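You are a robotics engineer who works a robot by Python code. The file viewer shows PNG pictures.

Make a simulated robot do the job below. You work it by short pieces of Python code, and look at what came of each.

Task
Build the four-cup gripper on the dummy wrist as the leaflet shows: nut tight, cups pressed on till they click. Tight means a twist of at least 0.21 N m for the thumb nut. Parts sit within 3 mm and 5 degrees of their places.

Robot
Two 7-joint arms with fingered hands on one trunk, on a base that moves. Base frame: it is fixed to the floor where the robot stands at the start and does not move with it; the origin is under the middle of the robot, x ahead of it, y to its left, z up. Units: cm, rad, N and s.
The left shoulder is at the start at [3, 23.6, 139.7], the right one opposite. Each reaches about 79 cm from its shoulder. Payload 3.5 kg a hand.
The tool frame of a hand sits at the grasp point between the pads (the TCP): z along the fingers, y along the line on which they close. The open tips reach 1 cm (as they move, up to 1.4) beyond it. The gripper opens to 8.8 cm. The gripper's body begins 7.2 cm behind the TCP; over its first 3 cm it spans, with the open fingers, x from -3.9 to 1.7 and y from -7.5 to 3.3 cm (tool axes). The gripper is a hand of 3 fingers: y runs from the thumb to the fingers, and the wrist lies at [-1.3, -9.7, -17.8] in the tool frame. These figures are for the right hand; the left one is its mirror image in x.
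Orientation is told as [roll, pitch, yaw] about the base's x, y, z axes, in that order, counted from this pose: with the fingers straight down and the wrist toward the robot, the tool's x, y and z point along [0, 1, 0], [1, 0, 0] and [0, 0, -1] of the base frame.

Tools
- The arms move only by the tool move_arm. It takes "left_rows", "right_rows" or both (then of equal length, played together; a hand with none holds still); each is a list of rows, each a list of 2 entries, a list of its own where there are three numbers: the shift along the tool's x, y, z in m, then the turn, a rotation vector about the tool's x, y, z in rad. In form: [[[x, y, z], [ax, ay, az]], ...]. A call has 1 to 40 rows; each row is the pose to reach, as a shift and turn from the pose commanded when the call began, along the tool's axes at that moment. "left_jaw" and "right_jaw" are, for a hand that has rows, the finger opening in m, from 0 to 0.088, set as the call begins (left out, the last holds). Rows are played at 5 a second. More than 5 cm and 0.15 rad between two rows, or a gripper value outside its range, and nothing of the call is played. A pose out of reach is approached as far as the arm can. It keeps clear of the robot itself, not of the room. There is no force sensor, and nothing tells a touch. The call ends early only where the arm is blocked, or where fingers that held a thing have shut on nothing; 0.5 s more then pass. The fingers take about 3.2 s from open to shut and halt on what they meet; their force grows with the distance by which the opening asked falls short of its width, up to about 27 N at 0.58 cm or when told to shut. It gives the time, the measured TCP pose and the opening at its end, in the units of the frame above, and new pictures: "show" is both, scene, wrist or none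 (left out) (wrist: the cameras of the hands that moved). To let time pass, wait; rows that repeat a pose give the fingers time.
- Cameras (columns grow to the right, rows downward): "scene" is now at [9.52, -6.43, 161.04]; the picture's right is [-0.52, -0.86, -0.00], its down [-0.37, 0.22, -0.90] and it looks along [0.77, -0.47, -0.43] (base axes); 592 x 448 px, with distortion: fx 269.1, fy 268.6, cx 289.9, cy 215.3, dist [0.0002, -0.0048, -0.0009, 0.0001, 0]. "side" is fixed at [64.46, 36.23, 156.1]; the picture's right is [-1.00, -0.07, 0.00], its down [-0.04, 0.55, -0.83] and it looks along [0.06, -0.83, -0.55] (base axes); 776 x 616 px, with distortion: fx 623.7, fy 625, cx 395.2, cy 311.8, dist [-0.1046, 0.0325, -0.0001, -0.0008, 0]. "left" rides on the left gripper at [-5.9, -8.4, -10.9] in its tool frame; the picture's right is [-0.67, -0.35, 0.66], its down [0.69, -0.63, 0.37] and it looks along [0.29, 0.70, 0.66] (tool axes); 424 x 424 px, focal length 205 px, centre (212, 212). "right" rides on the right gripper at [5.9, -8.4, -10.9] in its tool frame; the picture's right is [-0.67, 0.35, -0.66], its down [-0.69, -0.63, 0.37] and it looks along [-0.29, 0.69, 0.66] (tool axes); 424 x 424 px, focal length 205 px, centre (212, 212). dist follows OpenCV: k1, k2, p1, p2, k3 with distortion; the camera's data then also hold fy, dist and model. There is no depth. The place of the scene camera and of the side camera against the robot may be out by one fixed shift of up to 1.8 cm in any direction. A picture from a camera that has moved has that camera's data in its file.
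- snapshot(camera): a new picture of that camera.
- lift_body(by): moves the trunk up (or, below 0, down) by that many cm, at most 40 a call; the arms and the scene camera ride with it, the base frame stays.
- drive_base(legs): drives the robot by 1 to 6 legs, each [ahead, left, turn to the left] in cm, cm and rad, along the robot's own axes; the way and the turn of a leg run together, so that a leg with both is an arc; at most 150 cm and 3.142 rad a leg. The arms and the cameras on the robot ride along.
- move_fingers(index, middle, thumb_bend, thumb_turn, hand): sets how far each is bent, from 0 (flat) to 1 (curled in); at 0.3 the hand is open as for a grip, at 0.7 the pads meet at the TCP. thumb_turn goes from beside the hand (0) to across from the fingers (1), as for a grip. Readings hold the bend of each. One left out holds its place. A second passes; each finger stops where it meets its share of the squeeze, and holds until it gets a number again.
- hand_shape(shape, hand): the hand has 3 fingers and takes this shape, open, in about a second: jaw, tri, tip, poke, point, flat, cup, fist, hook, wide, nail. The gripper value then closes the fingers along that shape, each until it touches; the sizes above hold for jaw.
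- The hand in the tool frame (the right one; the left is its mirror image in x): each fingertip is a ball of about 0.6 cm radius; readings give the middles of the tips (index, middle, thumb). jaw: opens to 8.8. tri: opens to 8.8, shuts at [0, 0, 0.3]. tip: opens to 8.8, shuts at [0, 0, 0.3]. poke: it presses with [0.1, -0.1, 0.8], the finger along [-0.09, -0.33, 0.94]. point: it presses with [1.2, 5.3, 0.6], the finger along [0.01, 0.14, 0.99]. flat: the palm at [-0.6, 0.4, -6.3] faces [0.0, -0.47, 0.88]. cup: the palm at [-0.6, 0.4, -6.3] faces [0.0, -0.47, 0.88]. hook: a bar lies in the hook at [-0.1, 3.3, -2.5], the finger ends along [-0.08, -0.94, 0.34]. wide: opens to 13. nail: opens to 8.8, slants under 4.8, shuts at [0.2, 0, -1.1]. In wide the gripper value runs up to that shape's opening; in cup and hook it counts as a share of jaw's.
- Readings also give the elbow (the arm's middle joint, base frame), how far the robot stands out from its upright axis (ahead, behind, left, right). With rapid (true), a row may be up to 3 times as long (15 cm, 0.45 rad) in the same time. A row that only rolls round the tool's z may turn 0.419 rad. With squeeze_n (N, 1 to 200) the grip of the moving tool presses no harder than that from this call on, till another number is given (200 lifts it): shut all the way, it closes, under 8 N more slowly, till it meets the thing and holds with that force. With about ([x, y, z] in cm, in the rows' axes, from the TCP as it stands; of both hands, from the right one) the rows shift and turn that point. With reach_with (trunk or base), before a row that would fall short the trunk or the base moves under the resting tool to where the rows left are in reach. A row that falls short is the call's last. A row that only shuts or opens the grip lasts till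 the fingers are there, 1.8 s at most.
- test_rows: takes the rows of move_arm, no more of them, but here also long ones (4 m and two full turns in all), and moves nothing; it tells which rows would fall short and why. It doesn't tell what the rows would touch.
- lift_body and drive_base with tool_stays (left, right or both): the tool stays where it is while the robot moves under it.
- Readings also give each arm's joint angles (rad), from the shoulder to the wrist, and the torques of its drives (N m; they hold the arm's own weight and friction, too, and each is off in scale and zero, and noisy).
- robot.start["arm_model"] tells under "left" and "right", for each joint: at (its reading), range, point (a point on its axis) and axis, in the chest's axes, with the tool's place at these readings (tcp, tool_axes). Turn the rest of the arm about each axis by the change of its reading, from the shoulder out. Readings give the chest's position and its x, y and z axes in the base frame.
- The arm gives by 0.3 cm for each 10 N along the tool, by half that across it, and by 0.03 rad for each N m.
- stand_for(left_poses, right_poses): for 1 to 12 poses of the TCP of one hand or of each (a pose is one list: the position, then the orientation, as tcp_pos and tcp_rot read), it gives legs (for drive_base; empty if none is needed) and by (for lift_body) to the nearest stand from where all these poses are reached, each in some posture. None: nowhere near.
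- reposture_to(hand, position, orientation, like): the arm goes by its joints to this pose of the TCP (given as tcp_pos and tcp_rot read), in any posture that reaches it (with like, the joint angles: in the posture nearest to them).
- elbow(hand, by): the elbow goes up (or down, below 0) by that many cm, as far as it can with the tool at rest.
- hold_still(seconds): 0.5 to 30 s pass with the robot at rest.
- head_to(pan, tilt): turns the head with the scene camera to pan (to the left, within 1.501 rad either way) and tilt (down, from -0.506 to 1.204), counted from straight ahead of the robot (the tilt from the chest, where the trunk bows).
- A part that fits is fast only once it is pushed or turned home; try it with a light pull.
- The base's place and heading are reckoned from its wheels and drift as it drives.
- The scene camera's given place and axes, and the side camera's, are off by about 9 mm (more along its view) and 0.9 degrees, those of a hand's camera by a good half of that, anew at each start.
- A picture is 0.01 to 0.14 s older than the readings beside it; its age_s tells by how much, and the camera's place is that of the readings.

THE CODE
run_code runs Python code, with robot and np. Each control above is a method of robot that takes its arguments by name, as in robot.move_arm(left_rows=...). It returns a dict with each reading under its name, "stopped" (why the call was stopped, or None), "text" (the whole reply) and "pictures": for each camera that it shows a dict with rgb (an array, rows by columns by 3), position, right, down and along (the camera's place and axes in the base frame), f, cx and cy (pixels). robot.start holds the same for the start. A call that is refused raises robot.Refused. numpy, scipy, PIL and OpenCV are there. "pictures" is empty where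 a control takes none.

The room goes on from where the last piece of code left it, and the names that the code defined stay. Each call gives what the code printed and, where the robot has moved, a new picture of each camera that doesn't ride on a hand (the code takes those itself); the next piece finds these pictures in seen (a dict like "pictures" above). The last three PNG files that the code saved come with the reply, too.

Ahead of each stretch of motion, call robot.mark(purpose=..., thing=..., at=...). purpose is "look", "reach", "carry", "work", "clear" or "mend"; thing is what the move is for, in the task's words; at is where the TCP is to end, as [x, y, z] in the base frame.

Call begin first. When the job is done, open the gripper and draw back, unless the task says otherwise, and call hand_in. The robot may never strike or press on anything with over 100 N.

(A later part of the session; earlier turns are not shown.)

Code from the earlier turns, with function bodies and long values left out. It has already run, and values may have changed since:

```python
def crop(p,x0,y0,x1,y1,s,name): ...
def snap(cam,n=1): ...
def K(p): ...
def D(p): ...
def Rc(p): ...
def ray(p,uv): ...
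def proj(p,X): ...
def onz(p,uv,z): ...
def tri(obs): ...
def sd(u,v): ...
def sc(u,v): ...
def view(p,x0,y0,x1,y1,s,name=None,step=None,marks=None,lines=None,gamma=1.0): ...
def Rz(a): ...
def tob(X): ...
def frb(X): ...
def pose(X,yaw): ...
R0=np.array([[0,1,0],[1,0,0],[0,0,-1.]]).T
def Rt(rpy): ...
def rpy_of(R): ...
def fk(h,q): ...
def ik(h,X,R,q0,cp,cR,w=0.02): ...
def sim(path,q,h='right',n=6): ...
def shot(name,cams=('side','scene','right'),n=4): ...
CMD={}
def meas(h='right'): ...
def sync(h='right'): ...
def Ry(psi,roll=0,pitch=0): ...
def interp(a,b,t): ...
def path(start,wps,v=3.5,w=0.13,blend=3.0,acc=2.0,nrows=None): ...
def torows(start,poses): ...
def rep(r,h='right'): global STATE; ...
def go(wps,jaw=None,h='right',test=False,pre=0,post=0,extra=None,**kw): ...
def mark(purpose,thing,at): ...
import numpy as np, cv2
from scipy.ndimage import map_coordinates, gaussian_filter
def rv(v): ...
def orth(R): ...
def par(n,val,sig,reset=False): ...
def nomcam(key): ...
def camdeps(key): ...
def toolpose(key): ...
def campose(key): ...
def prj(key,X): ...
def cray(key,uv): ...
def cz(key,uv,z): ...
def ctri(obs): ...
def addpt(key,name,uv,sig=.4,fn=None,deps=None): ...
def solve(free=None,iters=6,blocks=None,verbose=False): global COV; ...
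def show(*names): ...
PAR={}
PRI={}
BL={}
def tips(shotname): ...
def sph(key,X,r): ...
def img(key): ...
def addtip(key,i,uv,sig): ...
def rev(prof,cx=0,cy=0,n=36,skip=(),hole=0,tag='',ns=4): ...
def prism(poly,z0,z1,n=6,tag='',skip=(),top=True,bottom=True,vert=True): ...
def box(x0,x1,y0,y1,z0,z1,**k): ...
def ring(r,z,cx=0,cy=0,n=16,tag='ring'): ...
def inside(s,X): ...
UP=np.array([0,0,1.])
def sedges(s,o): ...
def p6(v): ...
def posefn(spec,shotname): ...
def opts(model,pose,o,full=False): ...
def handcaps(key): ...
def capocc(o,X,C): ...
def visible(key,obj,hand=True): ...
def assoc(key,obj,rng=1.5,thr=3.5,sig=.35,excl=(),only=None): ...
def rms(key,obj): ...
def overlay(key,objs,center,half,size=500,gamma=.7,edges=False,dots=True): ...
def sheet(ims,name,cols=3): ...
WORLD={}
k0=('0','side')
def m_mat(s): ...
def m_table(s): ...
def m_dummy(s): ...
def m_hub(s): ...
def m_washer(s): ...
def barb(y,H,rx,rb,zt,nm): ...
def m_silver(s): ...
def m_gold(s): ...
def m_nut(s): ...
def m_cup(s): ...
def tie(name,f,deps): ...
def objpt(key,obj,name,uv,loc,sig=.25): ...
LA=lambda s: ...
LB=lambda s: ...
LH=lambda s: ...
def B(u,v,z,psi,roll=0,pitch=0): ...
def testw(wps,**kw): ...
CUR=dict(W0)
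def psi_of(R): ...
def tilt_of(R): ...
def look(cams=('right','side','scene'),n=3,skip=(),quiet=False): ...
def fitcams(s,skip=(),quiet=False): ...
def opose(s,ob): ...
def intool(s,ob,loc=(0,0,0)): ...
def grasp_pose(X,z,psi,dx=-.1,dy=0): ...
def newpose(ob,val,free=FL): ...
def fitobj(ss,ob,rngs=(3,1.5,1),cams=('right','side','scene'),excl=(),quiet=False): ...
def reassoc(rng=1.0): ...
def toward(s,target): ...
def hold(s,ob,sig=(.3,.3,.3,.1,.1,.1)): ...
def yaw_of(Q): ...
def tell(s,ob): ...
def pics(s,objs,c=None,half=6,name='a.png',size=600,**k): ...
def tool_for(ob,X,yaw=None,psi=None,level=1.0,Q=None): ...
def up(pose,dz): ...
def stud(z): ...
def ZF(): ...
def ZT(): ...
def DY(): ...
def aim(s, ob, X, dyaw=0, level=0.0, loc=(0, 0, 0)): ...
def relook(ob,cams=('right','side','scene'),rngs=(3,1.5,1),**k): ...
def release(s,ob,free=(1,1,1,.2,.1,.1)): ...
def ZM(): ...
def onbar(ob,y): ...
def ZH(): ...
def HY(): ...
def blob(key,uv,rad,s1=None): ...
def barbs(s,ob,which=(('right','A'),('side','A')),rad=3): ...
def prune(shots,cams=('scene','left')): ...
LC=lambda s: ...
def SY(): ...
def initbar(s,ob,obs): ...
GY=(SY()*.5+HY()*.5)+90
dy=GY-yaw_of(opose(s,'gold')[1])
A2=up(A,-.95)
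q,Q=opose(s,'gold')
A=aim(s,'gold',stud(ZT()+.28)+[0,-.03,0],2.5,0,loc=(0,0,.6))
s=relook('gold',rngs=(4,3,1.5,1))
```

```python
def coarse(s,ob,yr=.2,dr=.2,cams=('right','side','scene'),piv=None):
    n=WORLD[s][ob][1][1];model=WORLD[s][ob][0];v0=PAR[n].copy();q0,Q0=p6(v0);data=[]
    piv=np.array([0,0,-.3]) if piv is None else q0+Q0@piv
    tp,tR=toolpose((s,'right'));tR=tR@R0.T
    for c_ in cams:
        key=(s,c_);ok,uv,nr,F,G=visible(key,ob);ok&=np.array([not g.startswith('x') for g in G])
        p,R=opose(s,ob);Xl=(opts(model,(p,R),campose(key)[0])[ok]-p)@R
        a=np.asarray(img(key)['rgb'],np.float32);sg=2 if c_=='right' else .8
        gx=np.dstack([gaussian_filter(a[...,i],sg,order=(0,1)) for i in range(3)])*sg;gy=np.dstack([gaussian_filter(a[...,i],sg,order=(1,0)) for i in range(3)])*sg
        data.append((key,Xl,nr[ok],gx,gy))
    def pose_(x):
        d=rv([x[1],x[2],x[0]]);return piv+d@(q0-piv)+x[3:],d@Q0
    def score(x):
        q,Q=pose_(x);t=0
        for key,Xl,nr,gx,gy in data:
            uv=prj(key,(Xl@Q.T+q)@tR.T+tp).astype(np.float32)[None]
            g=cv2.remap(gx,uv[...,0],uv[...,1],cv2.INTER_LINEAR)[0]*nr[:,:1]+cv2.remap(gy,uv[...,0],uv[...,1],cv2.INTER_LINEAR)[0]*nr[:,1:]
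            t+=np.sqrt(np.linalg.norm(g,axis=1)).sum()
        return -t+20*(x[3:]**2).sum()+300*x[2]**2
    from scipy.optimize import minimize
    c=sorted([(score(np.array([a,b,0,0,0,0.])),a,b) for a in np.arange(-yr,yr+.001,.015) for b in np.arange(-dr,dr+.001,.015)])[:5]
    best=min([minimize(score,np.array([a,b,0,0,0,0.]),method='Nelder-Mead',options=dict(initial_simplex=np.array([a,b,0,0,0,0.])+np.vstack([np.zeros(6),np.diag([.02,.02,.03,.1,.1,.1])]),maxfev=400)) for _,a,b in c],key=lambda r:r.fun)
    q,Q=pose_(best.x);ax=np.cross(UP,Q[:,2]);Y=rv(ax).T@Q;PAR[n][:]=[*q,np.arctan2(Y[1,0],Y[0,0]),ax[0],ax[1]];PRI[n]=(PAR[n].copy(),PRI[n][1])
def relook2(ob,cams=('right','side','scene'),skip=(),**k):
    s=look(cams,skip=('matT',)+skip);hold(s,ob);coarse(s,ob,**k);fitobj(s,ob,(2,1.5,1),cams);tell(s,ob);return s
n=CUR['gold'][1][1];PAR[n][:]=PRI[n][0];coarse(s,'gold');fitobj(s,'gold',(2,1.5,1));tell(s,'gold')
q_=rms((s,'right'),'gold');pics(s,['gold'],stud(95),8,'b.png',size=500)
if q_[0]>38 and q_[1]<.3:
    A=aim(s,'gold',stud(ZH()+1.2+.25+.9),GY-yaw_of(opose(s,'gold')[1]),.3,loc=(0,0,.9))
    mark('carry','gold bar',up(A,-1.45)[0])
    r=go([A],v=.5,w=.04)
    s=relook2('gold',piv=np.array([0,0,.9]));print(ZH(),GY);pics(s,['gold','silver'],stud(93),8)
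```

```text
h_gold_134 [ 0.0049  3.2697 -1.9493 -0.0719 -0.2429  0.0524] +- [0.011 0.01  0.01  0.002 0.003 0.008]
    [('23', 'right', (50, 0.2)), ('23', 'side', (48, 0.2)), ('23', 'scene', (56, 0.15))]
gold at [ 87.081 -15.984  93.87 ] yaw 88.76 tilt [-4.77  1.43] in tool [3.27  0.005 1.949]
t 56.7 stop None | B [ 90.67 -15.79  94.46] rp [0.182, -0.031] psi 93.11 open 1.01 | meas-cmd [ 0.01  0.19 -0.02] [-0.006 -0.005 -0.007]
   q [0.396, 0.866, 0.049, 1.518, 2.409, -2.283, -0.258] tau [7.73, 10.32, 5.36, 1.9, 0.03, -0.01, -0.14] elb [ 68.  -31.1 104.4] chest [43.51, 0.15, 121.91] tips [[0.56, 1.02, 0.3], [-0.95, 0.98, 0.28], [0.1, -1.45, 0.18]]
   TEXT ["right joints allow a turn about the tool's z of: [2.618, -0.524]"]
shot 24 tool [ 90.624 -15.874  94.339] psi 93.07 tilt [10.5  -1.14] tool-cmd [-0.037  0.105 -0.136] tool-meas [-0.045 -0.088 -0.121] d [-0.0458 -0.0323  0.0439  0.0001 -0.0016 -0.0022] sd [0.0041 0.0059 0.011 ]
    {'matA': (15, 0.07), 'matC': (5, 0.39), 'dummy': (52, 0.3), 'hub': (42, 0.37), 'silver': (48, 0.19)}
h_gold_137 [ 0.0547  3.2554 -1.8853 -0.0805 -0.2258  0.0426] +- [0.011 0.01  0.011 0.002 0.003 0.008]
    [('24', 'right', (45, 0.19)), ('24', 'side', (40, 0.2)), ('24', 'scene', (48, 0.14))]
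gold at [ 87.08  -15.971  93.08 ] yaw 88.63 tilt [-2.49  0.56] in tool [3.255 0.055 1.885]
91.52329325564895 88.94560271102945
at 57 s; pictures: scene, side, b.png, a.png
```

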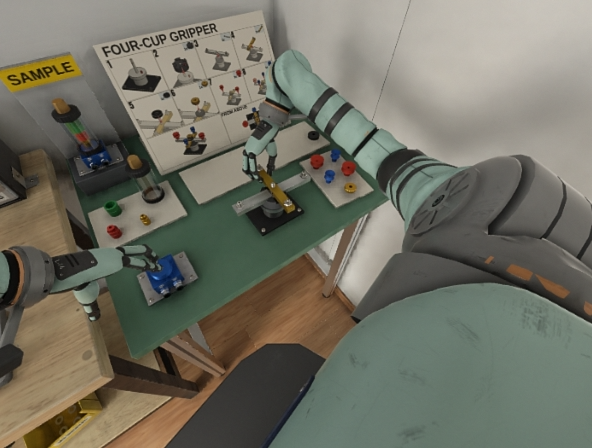

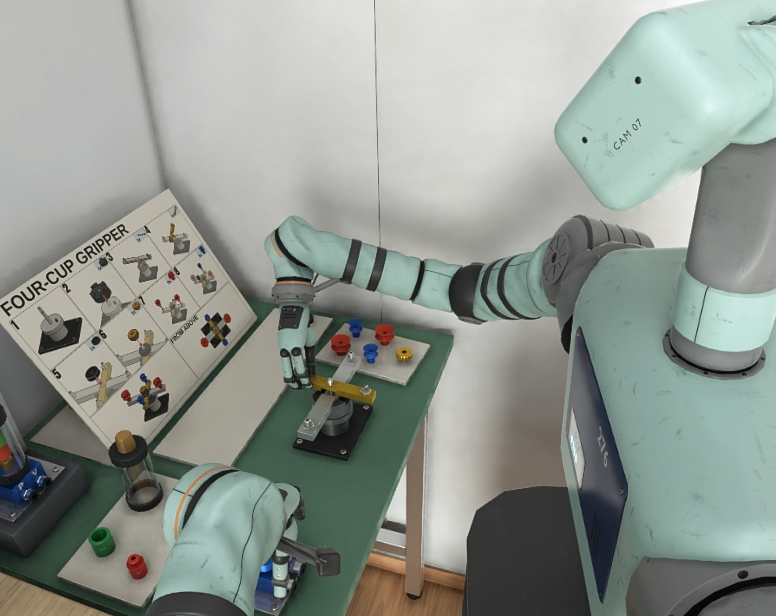

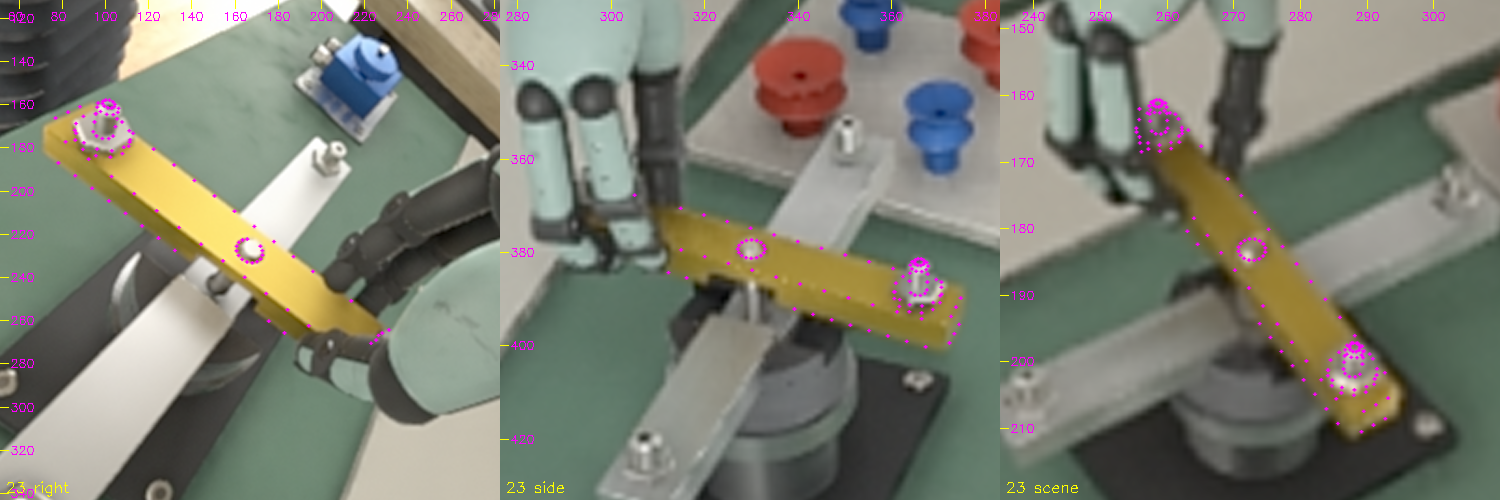

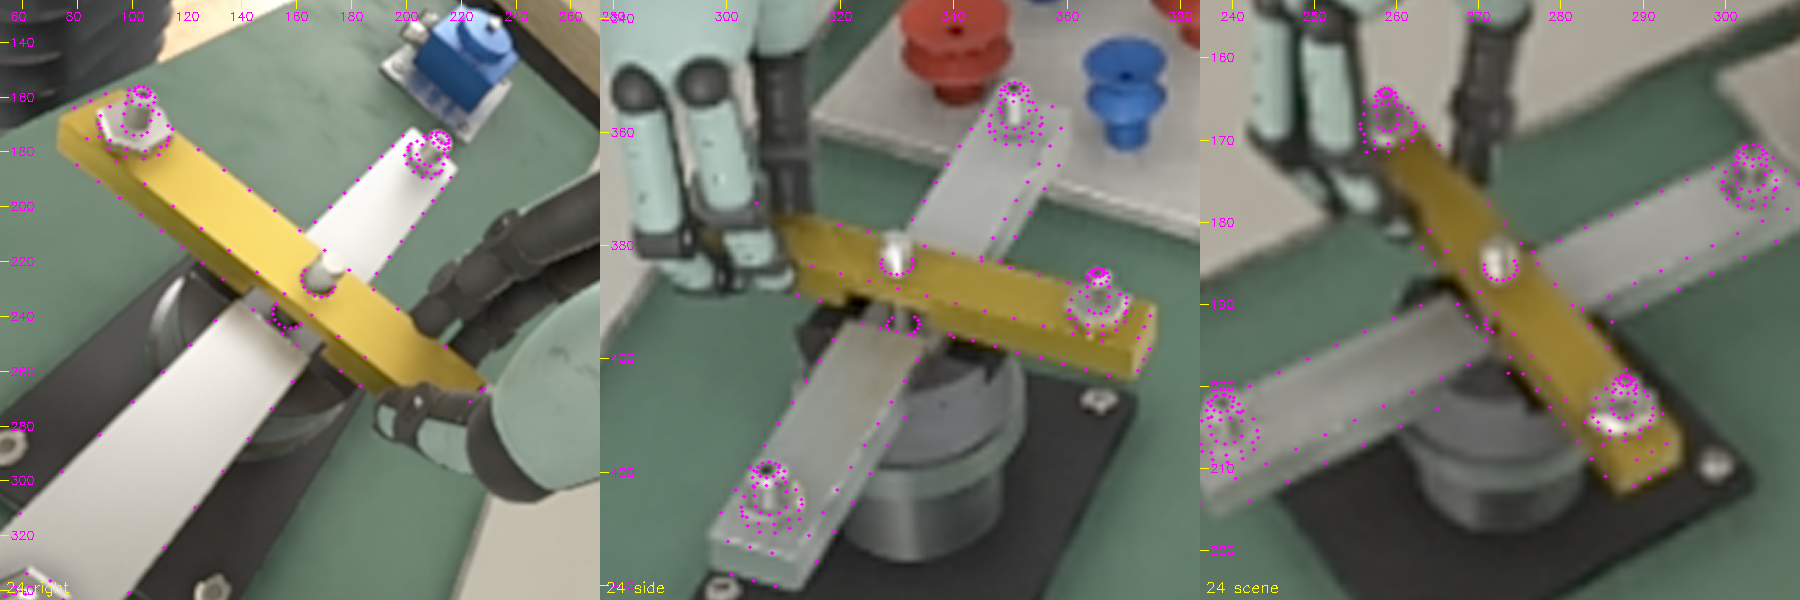

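```python
A=aim(s,'gold',stud(ZH()+.05+.3),GY-yaw_of(opose(s,'gold')[1]),0,loc=(0,0,.3))
r=go([up(A,1.1),A],v=.3,w=.04,blend=.1)
s=relook2('gold',piv=np.array([0,0,.9]));print(ZH(),GY);pics(s,['gold','silver'],stud(92.5),8)
```

```text
t 58.3 stop None | B [ 90.61 -15.77  93.07] rp [0.187, -0.035] psi 93.51 open 1.06 | meas-cmd [0.02 0.13 0.1 ] [-0.001 -0.001 -0.006]
   q [0.391, 0.841, 0.047, 1.492, 2.381, -2.283, -0.297] tau [7.78, 9.74, 4.2, 1.04, -0.48, -0.47, -0.28] elb [ 67.7 -30.3 104. ] chest [43.4, 0.08, 121.96] tips [[0.62, 0.99, 0.27], [-0.95, 0.98, 0.28], [0.01, -1.35, 0.21]]
   TEXT ["right joints allow a turn about the tool's z of: [2.269, -0.698]"]
shot 25 tool [ 90.548 -15.874  93.074] psi 93.35 tilt [10.72 -1.29] tool-cmd [-0.046  0.027  0.105] tool-meas [-0.065 -0.105  0.004] d [ 0.0516  0.0198 -0.0082  0.0001  0.0004 -0.0038] sd [0.004  0.006  0.0096]
    {'matA': (15, 0.08), 'matC': (5, 0.26), 'dummy': (50, 0.26), 'hub': (46, 0.23), 'silver': (33, 0.51)}
h_gold_140 [ 0.1669  3.261  -1.7865 -0.0856 -0.1855  0.0027] +- [0.014 0.009 0.012 0.003 0.003 0.009]
    [('25', 'right', (41, 0.18)), ('25', 'side', (43, 0.41)), ('25', 'scene', (45, 0.47))]
gold at [ 87.006 -15.875  91.929] yaw 88.45 tilt [ 0.16 -1.79] in tool [3.261 0.167 1.787]
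91.52329325564895 88.94560271102945
at 58 s; pictures: scene, side, a.png
```

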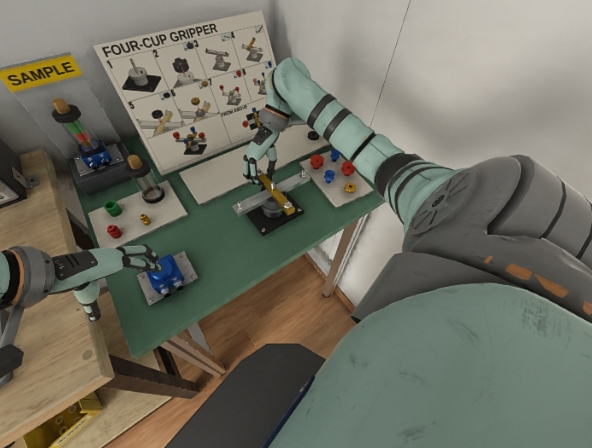

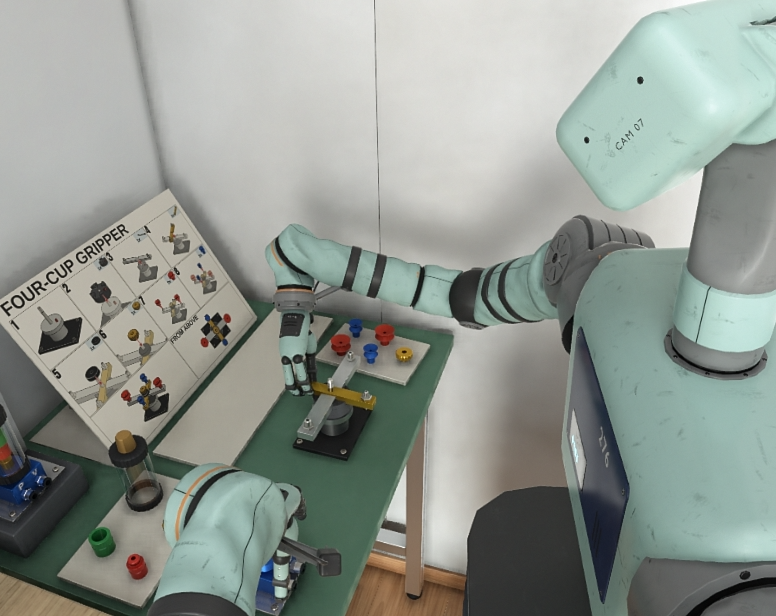

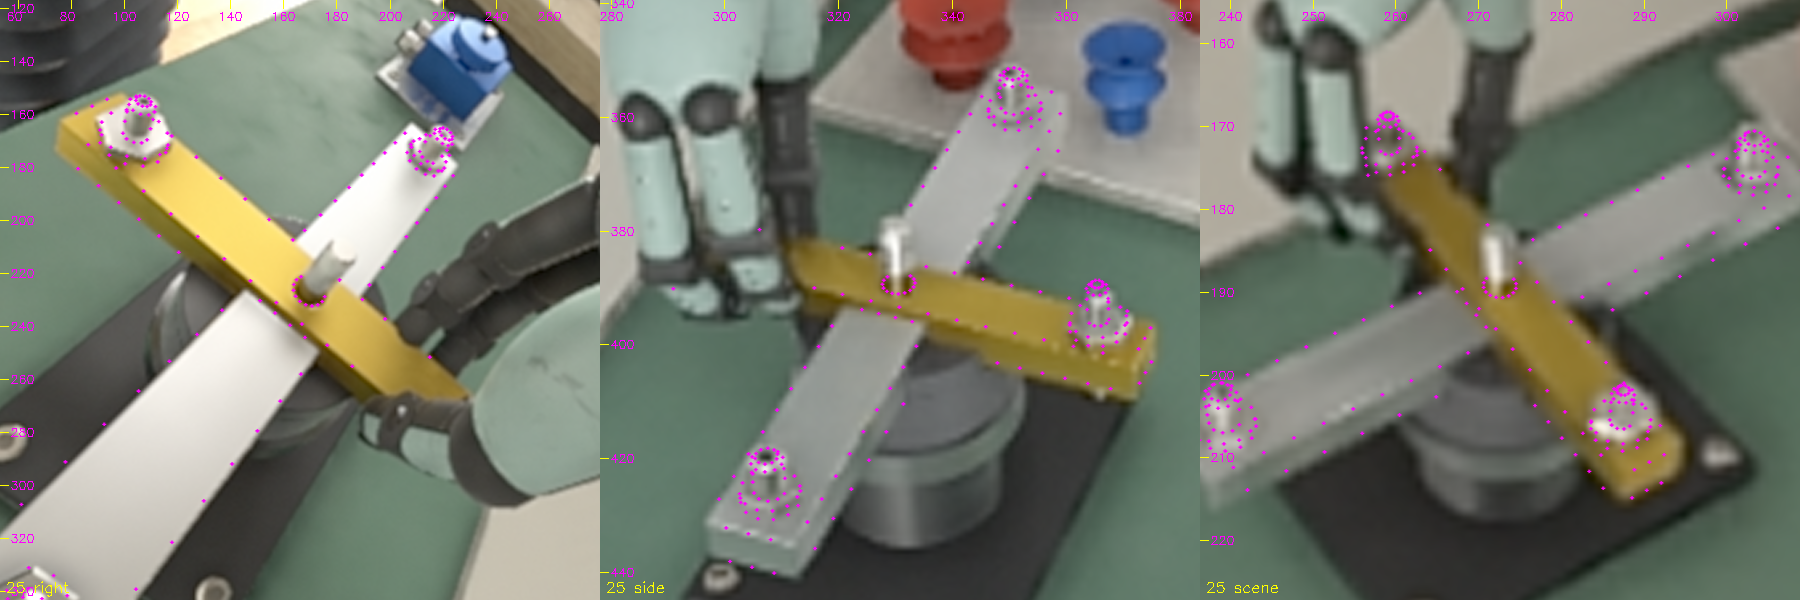

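```python
mark('clear','gold bar',up(CMD['right'],5)[0])
r=go([],jaw=3.4,pre=1);n=release(s,'gold');PAR[n][2]=ZH()+.03;PRI[n][0][2]=PAR[n][2]
s=look(('right','side','scene','left'),skip=('matT','gold'));fitobj(s,'gold',(4,3,2,1),cams=('right','side','scene','left'));tell(s,'gold');print(ZH());pics(s,['gold','silver'],stud(92.5),8,size=650)
```

```text
t 59.8 stop None | B [ 90.47 -15.83  92.87] rp [0.184, -0.033] psi 93.68 open 3.36 | meas-cmd [-0.12  0.07 -0.1 ] [-0.004 -0.004 -0.003]
   q [0.389, 0.838, 0.047, 1.491, 2.377, -2.283, -0.3] tau [8.08, 9.75, 4.44, 2.0, 0.46, 0.24, -0.09] elb [ 67.8 -30.8 103.8] chest [43.45, 0.03, 121.98] tips [[0.5, 2.44, 0.23], [-1.02, 2.26, 0.35], [0.0, -2.46, 0.29]]
   TEXT ["right joints allow a turn about the tool's z of: [2.269, -0.698]"]
shot 26 tool [ 90.556 -15.926  92.864] psi 93.49 tilt [10.63 -1.16] tool-cmd [-0.038 -0.025 -0.105] tool-meas [ 0.081 -0.094 -0.006] d [ 0.0099  0.0577 -0.0031 -0.0009 -0.0004 -0.0036] sd [0.0034 0.005  0.0093]
    {'matA': (13, 0.13), 'matC': (4, 0.17), 'dummy': (52, 0.39), 'hub': (51, 0.34), 'silver': (47, 0.28)}
o_gold_141 [ 87.0189 -15.9139  91.5647   1.5352   0.0116   0.001 ] +- [0.009 0.011 0.009 0.002 0.008 0.002]
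    [('26', 'right', (49, 0.2)), ('26', 'side', (46, 0.18)), ('26', 'scene', (58, 0.16)), ('26', 'left', (39, 0.25))]
gold at [ 87.019 -15.914  91.565] yaw 87.96 tilt [ 0.06 -0.67] in tool [3.229 0.185 1.933]
91.52329325564895
at 60 s; pictures: scene, side, a.png
```

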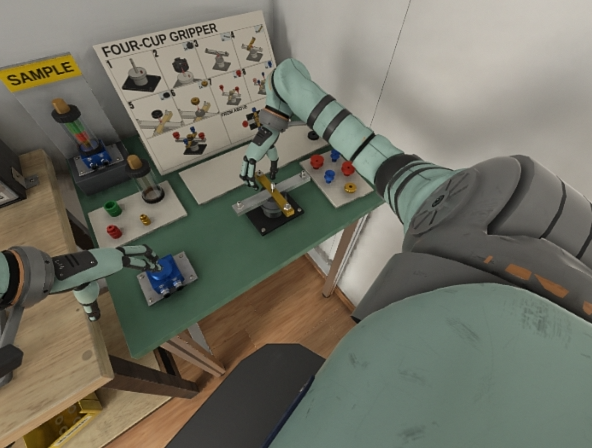

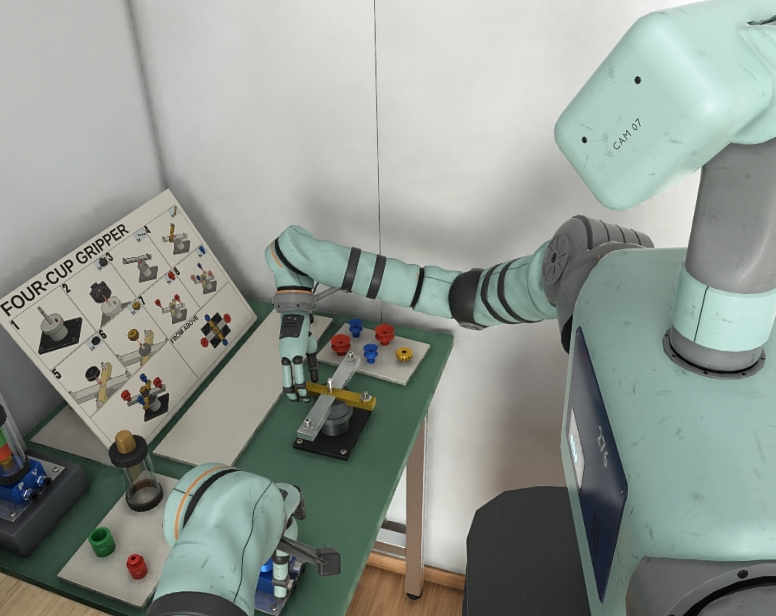

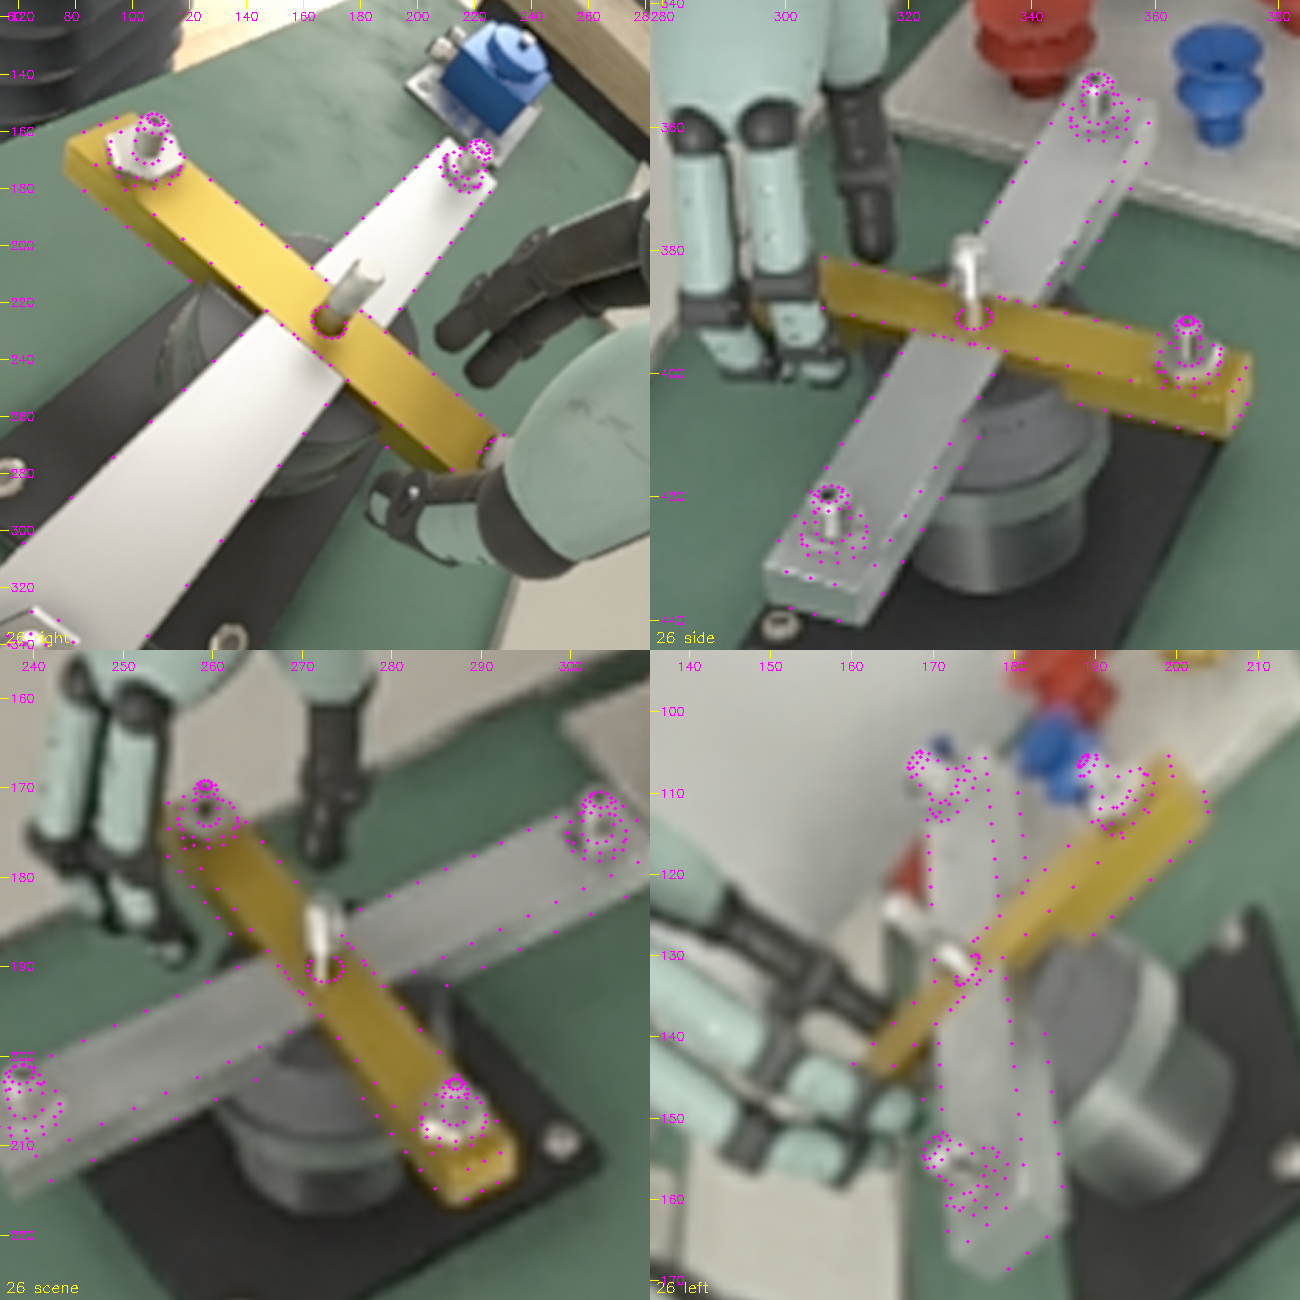

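```python
def vline(obs):
    A=[];b=[]
    for k,uv in obs:
        o,d=cray(k,uv);nn=np.array([-d[1],d[0]]);nn/=np.linalg.norm(nn);A.append(nn);b.append(nn@o[:2])
    return np.linalg.lstsq(np.array(A),np.array(b),rcond=None)[0]
wall=vline([(k0,(380.3,290)),(('7','right'),(1000/3,268/3)),(('1','scene'),(240+930/7,80+200/7))]);print('wall seam',wall)
X=PAR['o_washer'][:3];g=grasp_pose(X,ZM()+.93,-22,dx=-.15)
mark('reach','washer',g[0])
wps=[(CMD['right'][0]+frb([.5,0,5]),CMD['right'][1]),B(99,-30,98,15),up(g,8),up(g,3)]
if wall[1]<-46.3 and 'every row' in go(wps,test=True,blend=[1.5,5,4,0]):
    r=go(wps,blend=[1.5,5,4,0],jaw=5.0)
    s=look(skip=('matT',));tell(s,'washer');pics(s,['washer'],None,7)
```

```text
wall seam [ 89.6875 -48.3837]
20 rows: every row is in reach
right fingertips at the last pose, as now bent (base frame): [[93.4, -64.9, 89.2], [92.5, -66.0, 89.3], [89.2, -62.6, 89.3]]
t 64.1 stop None | B [103.36 -41.36  89.42] rp [0.005, -0.003] psi -22.29 open 4.89 | meas-cmd [-0.09 -0.1  -0.19] [ 0.002 -0.005 -0.005]
   q [0.333, 0.799, 0.398, 1.216, 0.883, -1.382, 0.576] tau [7.44, 11.86, 3.17, 3.21, -0.02, 0.35, -0.07] elb [ 66.2 -31.2 103. ] chest [43.44, -0.01, 121.93] tips [[0.51, 3.03, 0.42], [-0.86, 3.07, 0.28], [0.04, -3.21, 0.24]]
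   TEXT ["right joints allow a turn about the tool's z of: [1.571, -1.047]"]
shot 27 tool [103.429 -41.315  89.493] psi -22.24 tilt [-0.09 -0.21] tool-cmd [-0.02  -0.051 -0.112] tool-meas [0.07  0.048 0.073] d [-0.0596  0.0066 -0.0953  0.0003 -0.0002 -0.0011] sd [0.0076 0.0122 0.0133]
    {'matA': (22, 0.11), 'matB': (13, 0.44), 'washer': (57, 0.1)}
washer at [103.394 -41.403  85.678] yaw 0.00 tilt [0. 0.] in tool [-0.11   0.     3.815]
at 64 s; pictures: scene, side, a.png
```

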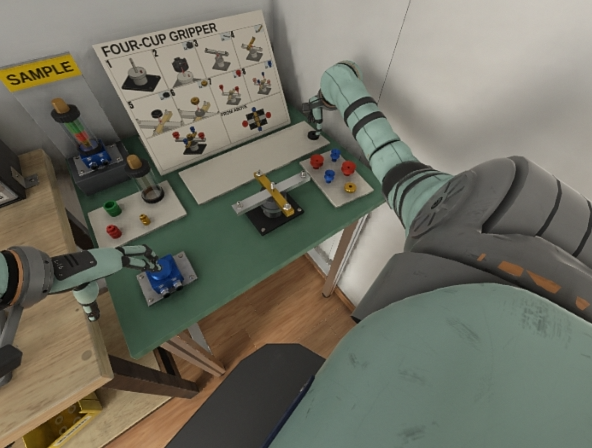

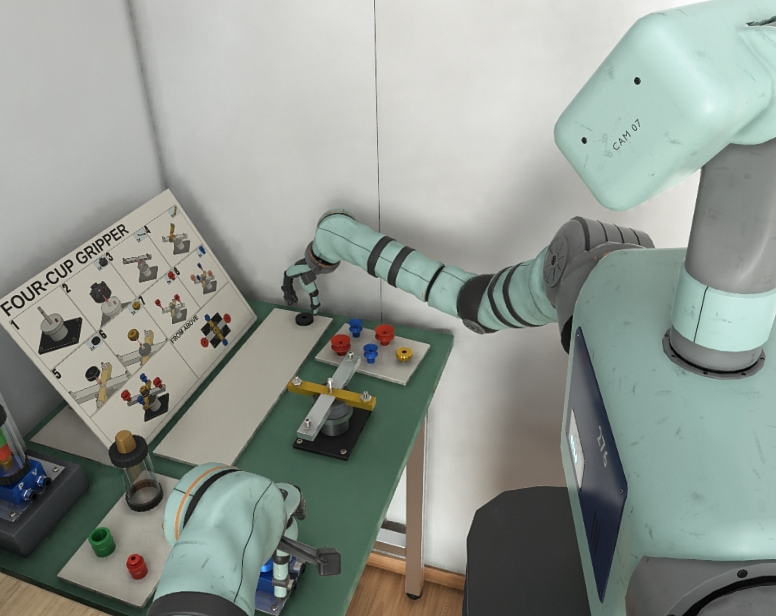

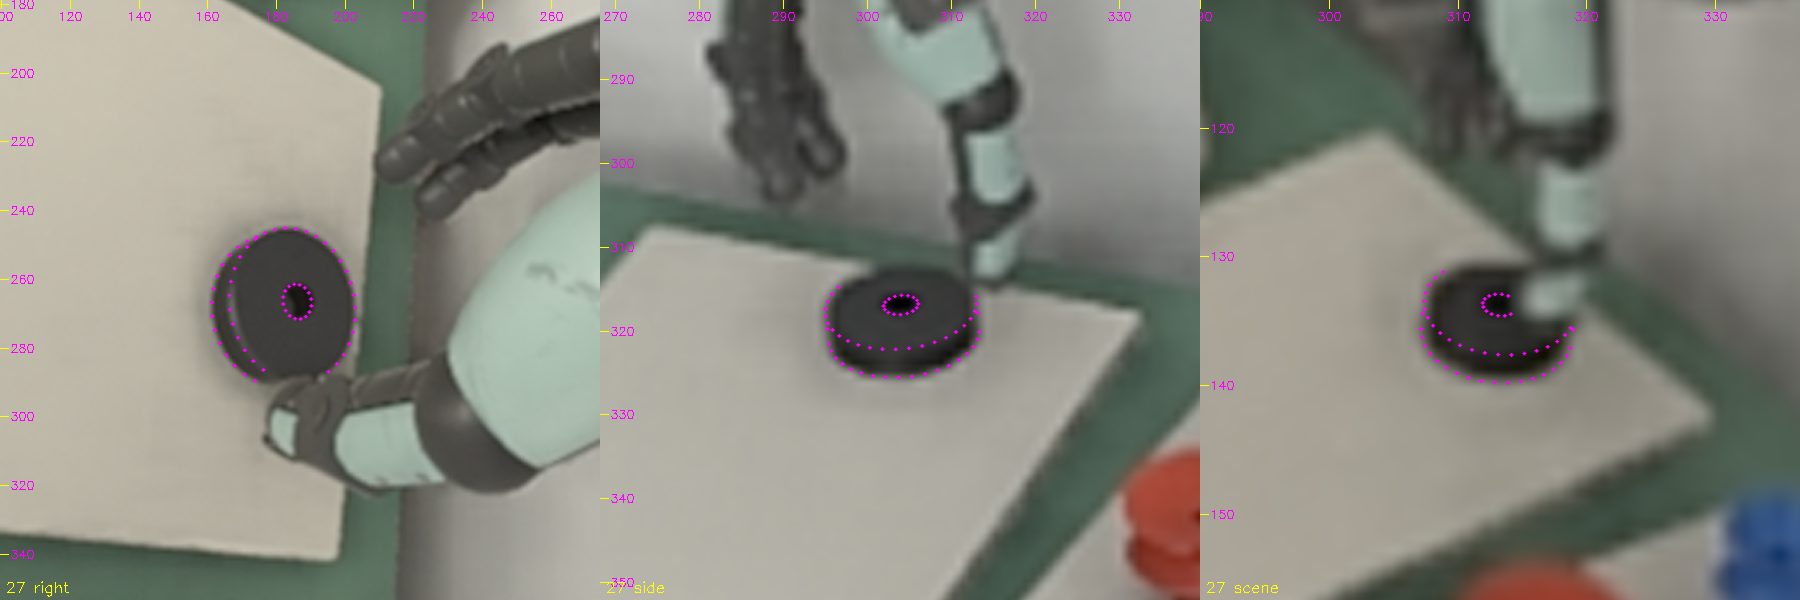

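```python
def down_to(s,g,v=1.1,jaw=None):
    t=toward(s,g);t[0][2]=g[0][2]-.02;t=(t[0],CMD['right'][1]);return go([t],v=v,jaw=jaw)
g=grasp_pose(X,ZM()+.88,-22,dx=-.12,dy=-.03)
r=down_to(s,g)
s=look(skip=('matT',));tell(s,'washer');q_=rms((s,'right'),'washer')
if q_ and q_[0]>35 and q_[1]<.45:
    r=go([],jaw=0,pre=1,extra=dict(squeeze_n=9))
    s=relook('washer',skip=('washer',))
pics(s,['washer'],None,4)
```

```text
t 65.6 stop None | B [103.49 -41.08  86.71] rp [0.005, -0.005] psi -22.00 open 4.93 | meas-cmd [0.   0.18 0.17] [ 0.001 -0.007 -0.   ]
   q [0.333, 0.775, 0.374, 1.152, 0.841, -1.278, 0.531] tau [5.22, 9.0, 1.6, 1.1, 0.22, -0.16, -0.06] elb [ 66.4 -30.5 102.6] chest [43.3, 0.18, 121.81] tips [[0.52, 3.06, 0.29], [-0.84, 2.95, 0.29], [0.04, -3.21, 0.24]]
   TEXT ["right joints allow a turn about the tool's z of: [1.396, -0.873]"]
shot 28 tool [103.445 -41.154  86.776] psi -22.18 tilt [-0.35 -0.18] tool-cmd [-0.042  0.099  0.24 ] tool-meas [-0.042 -0.077  0.066] d [-0.0196  0.0138  0.0172  0.0015 -0.0001  0.0013] sd [0.0047 0.0098 0.0109]
    {'matA': (20, 0.17), 'matB': (16, 0.4), 'washer': (52, 0.19)}
washer at [103.394 -41.403  85.678] yaw 0.00 tilt [0. 0.] in tool [-0.257  0.042  1.097]
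t 68.5 stop None | B [103.41 -41.18  86.86] rp [0.007, -0.011] psi -22.17 open 2.55 | meas-cmd [-0.08  0.08  0.32] [-0.001 -0.013 -0.003]
   q [0.328, 0.775, 0.375, 1.159, 0.84, -1.274, 0.532] tau [3.11, 7.62, 1.43, 0.41, -0.03, -0.89, -0.23] elb [ 66.2 -30.7 102.5] chest [43.39, 0.11, 121.95] tips [[0.51, 1.26, 0.45], [-0.9, 1.26, 0.29], [0.03, -2.97, 0.19]]
   TEXT ["right joints allow a turn about the tool's z of: [1.396, -0.873]"]
shot 29 tool [103.539 -41.113  86.855] psi -22.24 tilt [-0.58 -0.12] tool-cmd [0.052 0.139 0.319] tool-meas [ 0.131  0.064 -0.005] d [-0.0734 -0.0214 -0.0126 -0.0019  0.0009 -0.002 ] sd [0.0074 0.0313 0.0166]
    {'matA': (16, 0.07), 'matB': (17, 0.18)}
h_washer_151 [ 0.0263 -0.4806 -1.4529  0.3882 -0.1406  0.0625] +- [0.081 0.06  0.081 0.    0.023 0.037]
    [('29', 'right', (12, 0.37)), ('29', 'side', (19, 0.51)), ('29', 'scene', (15, 0.44))]
washer at [103.396 -41.565  85.4  ] yaw -0.33 tilt [5.76 5.96] in tool [-0.481  0.026  1.453]
stud [ 86.999 -15.91   95.141] flange 89.752
at 68 s; pictures: scene, side, a.png
```

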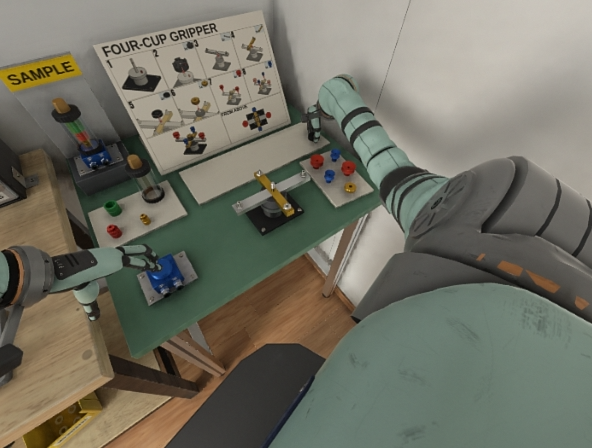

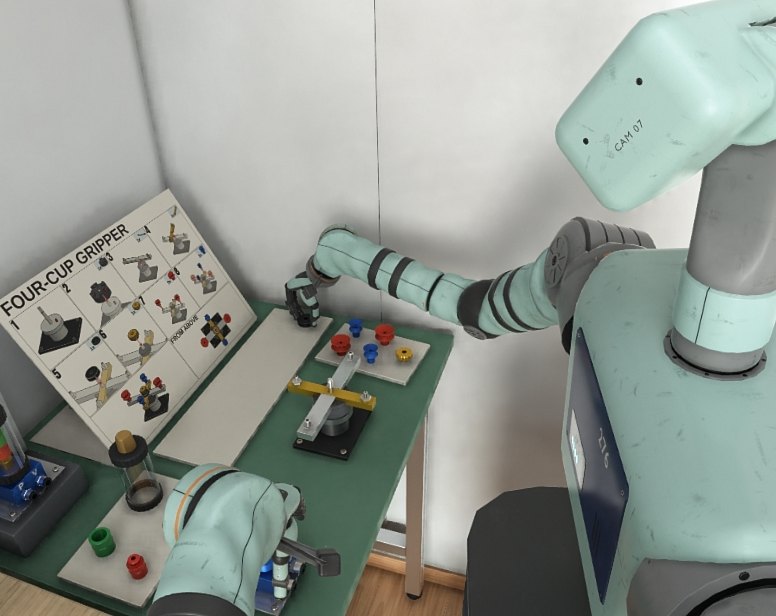

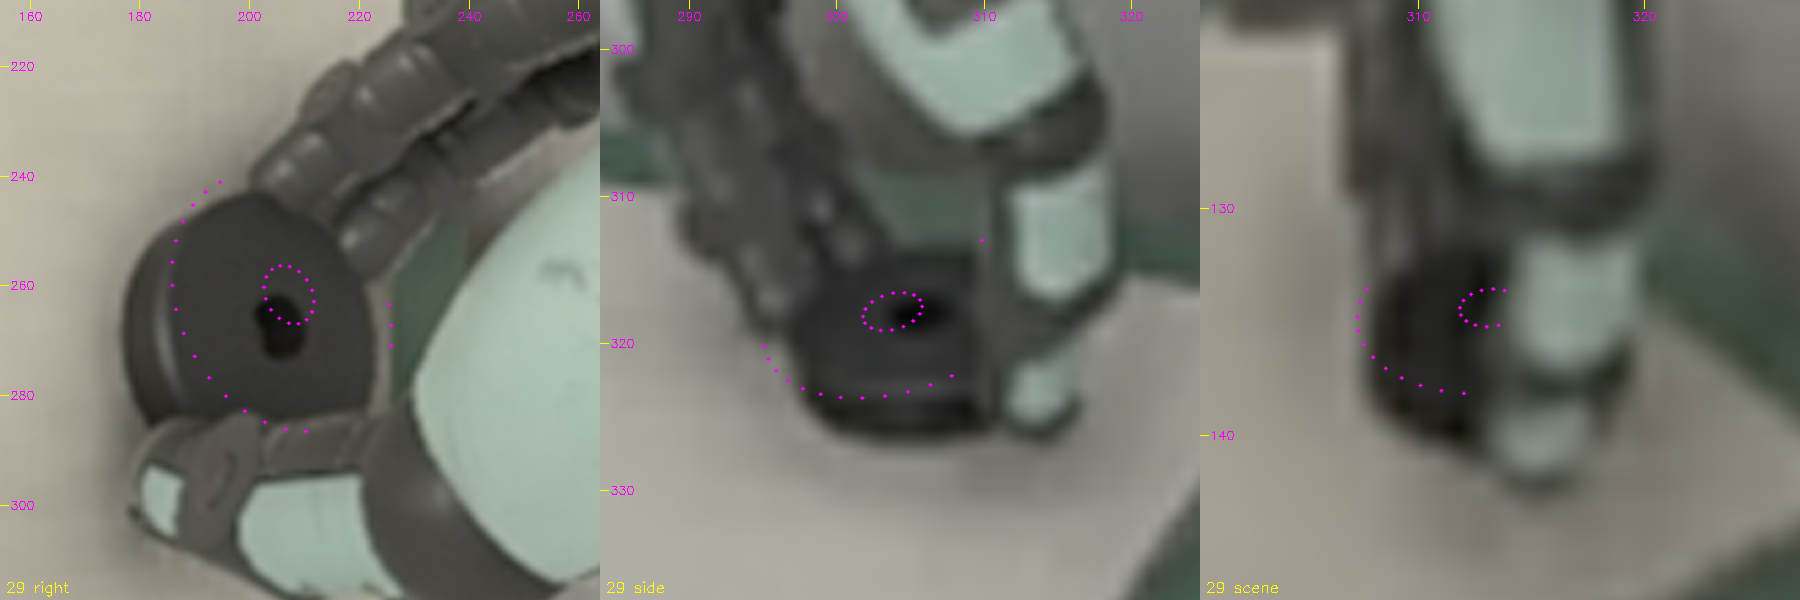

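```python
def initround(s,ob,obs,zloc,cams=('right','side','scene')):
    for k in [k for k in BL if k[0][0]==s and (k[2]==ob or str(k[2]).startswith(ob+'.'))]: BL.pop(k)
    for c_,uv in obs: objpt((s,c_),ob,'C',uv,lambda s_:np.array([0,0,zloc]),.5)
    sp=WORLD[s][ob][1];n=sp[1] if isinstance(sp,tuple) else sp;PAR[n][:]=PRI[n][0];sg=PRI[n][1].copy();PRI[n][1][4:]=1e-6;PRI[n][1][:3]=2
    solve(free=[n],blocks=lambda k:k[0][0]==s);PRI[n]=(PAR[n].copy(),sg)
    for c_,_ in obs: BL.pop(((s,c_),'pt',ob+'.C'),None)
    fitobj(s,ob,(3,2,1.5,1),cams);tell(s,ob)
def coarseR(s,ob,R=.9,cams=('right','side','scene')):
    n=WORLD[s][ob][1][1];model=WORLD[s][ob][0];q0,Q0=p6(PAR[n].copy());data=[];tp,tR=toolpose((s,'right'));tR=tR@R0.T
    for c_ in cams:
        key=(s,c_);ok,uv,nr,F,G=visible(key,ob);ok&=np.array([not g.startswith('x') for g in G])
        if ok.sum()<4: continue
        p,R_=opose(s,ob);Xl=(opts(model,(p,R_),campose(key)[0])[ok]-p)@R_
        a=np.asarray(img(key)['rgb'],np.float32);sg=1.5 if c_=='right' else .7
        data.append((key,Xl,nr[ok],np.dstack([gaussian_filter(a[...,i],sg,order=(0,1)) for i in range(3)])*sg,np.dstack([gaussian_filter(a[...,i],sg,order=(1,0)) for i in range(3)])*sg))
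    def score(x):
        t=0
        for key,Xl,nr,gx,gy in data:
            uv=prj(key,(Xl@Q0.T+q0+x)@tR.T+tp).astype(np.float32)[None]
            g=cv2.remap(gx,uv[...,0],uv[...,1],cv2.INTER_LINEAR)[0]*nr[:,:1]+cv2.remap(gy,uv[...,0],uv[...,1],cv2.INTER_LINEAR)[0]*nr[:,1:]
            t+=np.sqrt(np.linalg.norm(g,axis=1)).sum()
        return -t+4*(x**2).sum()
    a=np.arange(-R,R+.01,.12);x=min([np.array([i,j,k]) for i in a for j in a for k in np.arange(-.36,.37,.12)],key=score)
    PAR[n][:3]+=x;PRI[n]=(PAR[n].copy(),PRI[n][1])
def relook3(ob,cams=('right','side','scene'),skip=(),**k):
    s=look(cams,skip=('matT',)+skip);hold(s,ob);coarseR(s,ob,**k);fitobj(s,ob,(2.5,1.5,1),cams);tell(s,ob);return s
initround(s,'washer',[('right',(205.3,267.5)),('side',(305.5,317.8))],.86)
mark('carry','washer',frb(stud(ZH()+1.2+1.1)))
r=go([up(CMD['right'],.33)],v=.3,post=2)
s=relook3('washer');pics(s,['washer'],None,4)
```

```text
h_washer_151 [-0.6601 -0.2177 -1.1063  0.3882 -0.0348 -0.0104] +- [0.041 0.025 0.048 0.    0.016 0.021]
    [('29', 'right', (37, 0.16)), ('29', 'side', (37, 0.09)), ('29', 'scene', (22, 0.19))]
washer at [102.857 -41.063  85.742] yaw -0.00 tilt [-0.38  1.95] in tool [-0.218 -0.66   1.106]
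t 69.6 stop None | B [103.41 -41.22  86.8 ] rp [0.004, -0.003] psi -22.12 open 2.43 | meas-cmd [-0.08  0.03 -0.07] [ 0.002 -0.005 -0.002]
   q [0.326, 0.777, 0.377, 1.166, 0.845, -1.29, 0.538] tau [6.71, 11.93, 3.12, 2.85, 0.0, 0.01, -0.05] elb [ 66.3 -30.8 102.9] chest [43.63, 0.03, 121.84] tips [[0.51, 1.26, 0.45], [-0.9, 1.26, 0.29], [-0.02, -2.88, 0.33]]
   TEXT ["right joints allow a turn about the tool's z of: [1.396, -0.873]"]
shot 30 tool [103.503 -41.24   86.785] psi -22.02 tilt [-0.21 -0.2 ] tool-cmd [ 0.016  0.013 -0.081] tool-meas [ 0.095 -0.022 -0.015] d [-0.0121 -0.0827  0.0336  0.0006 -0.0009  0.0019] sd [0.0087 0.0302 0.0171]
    {'matA': (18, 0.14), 'matB': (16, 0.46)}
h_washer_154 [-0.7357 -0.2025 -1.1078  0.3882 -0.0055  0.0076] +- [0.04  0.025 0.049 0.    0.015 0.019]
    [('30', 'right', (38, 0.11)), ('30', 'side', (36, 0.16)), ('30', 'scene', (23, 0.14))]
washer at [102.749 -41.148  85.674] yaw 0.23 tilt [ 0.31 -0.07] in tool [-0.203 -0.736  1.108]
at 70 s; pictures: scene, side, a.png
```

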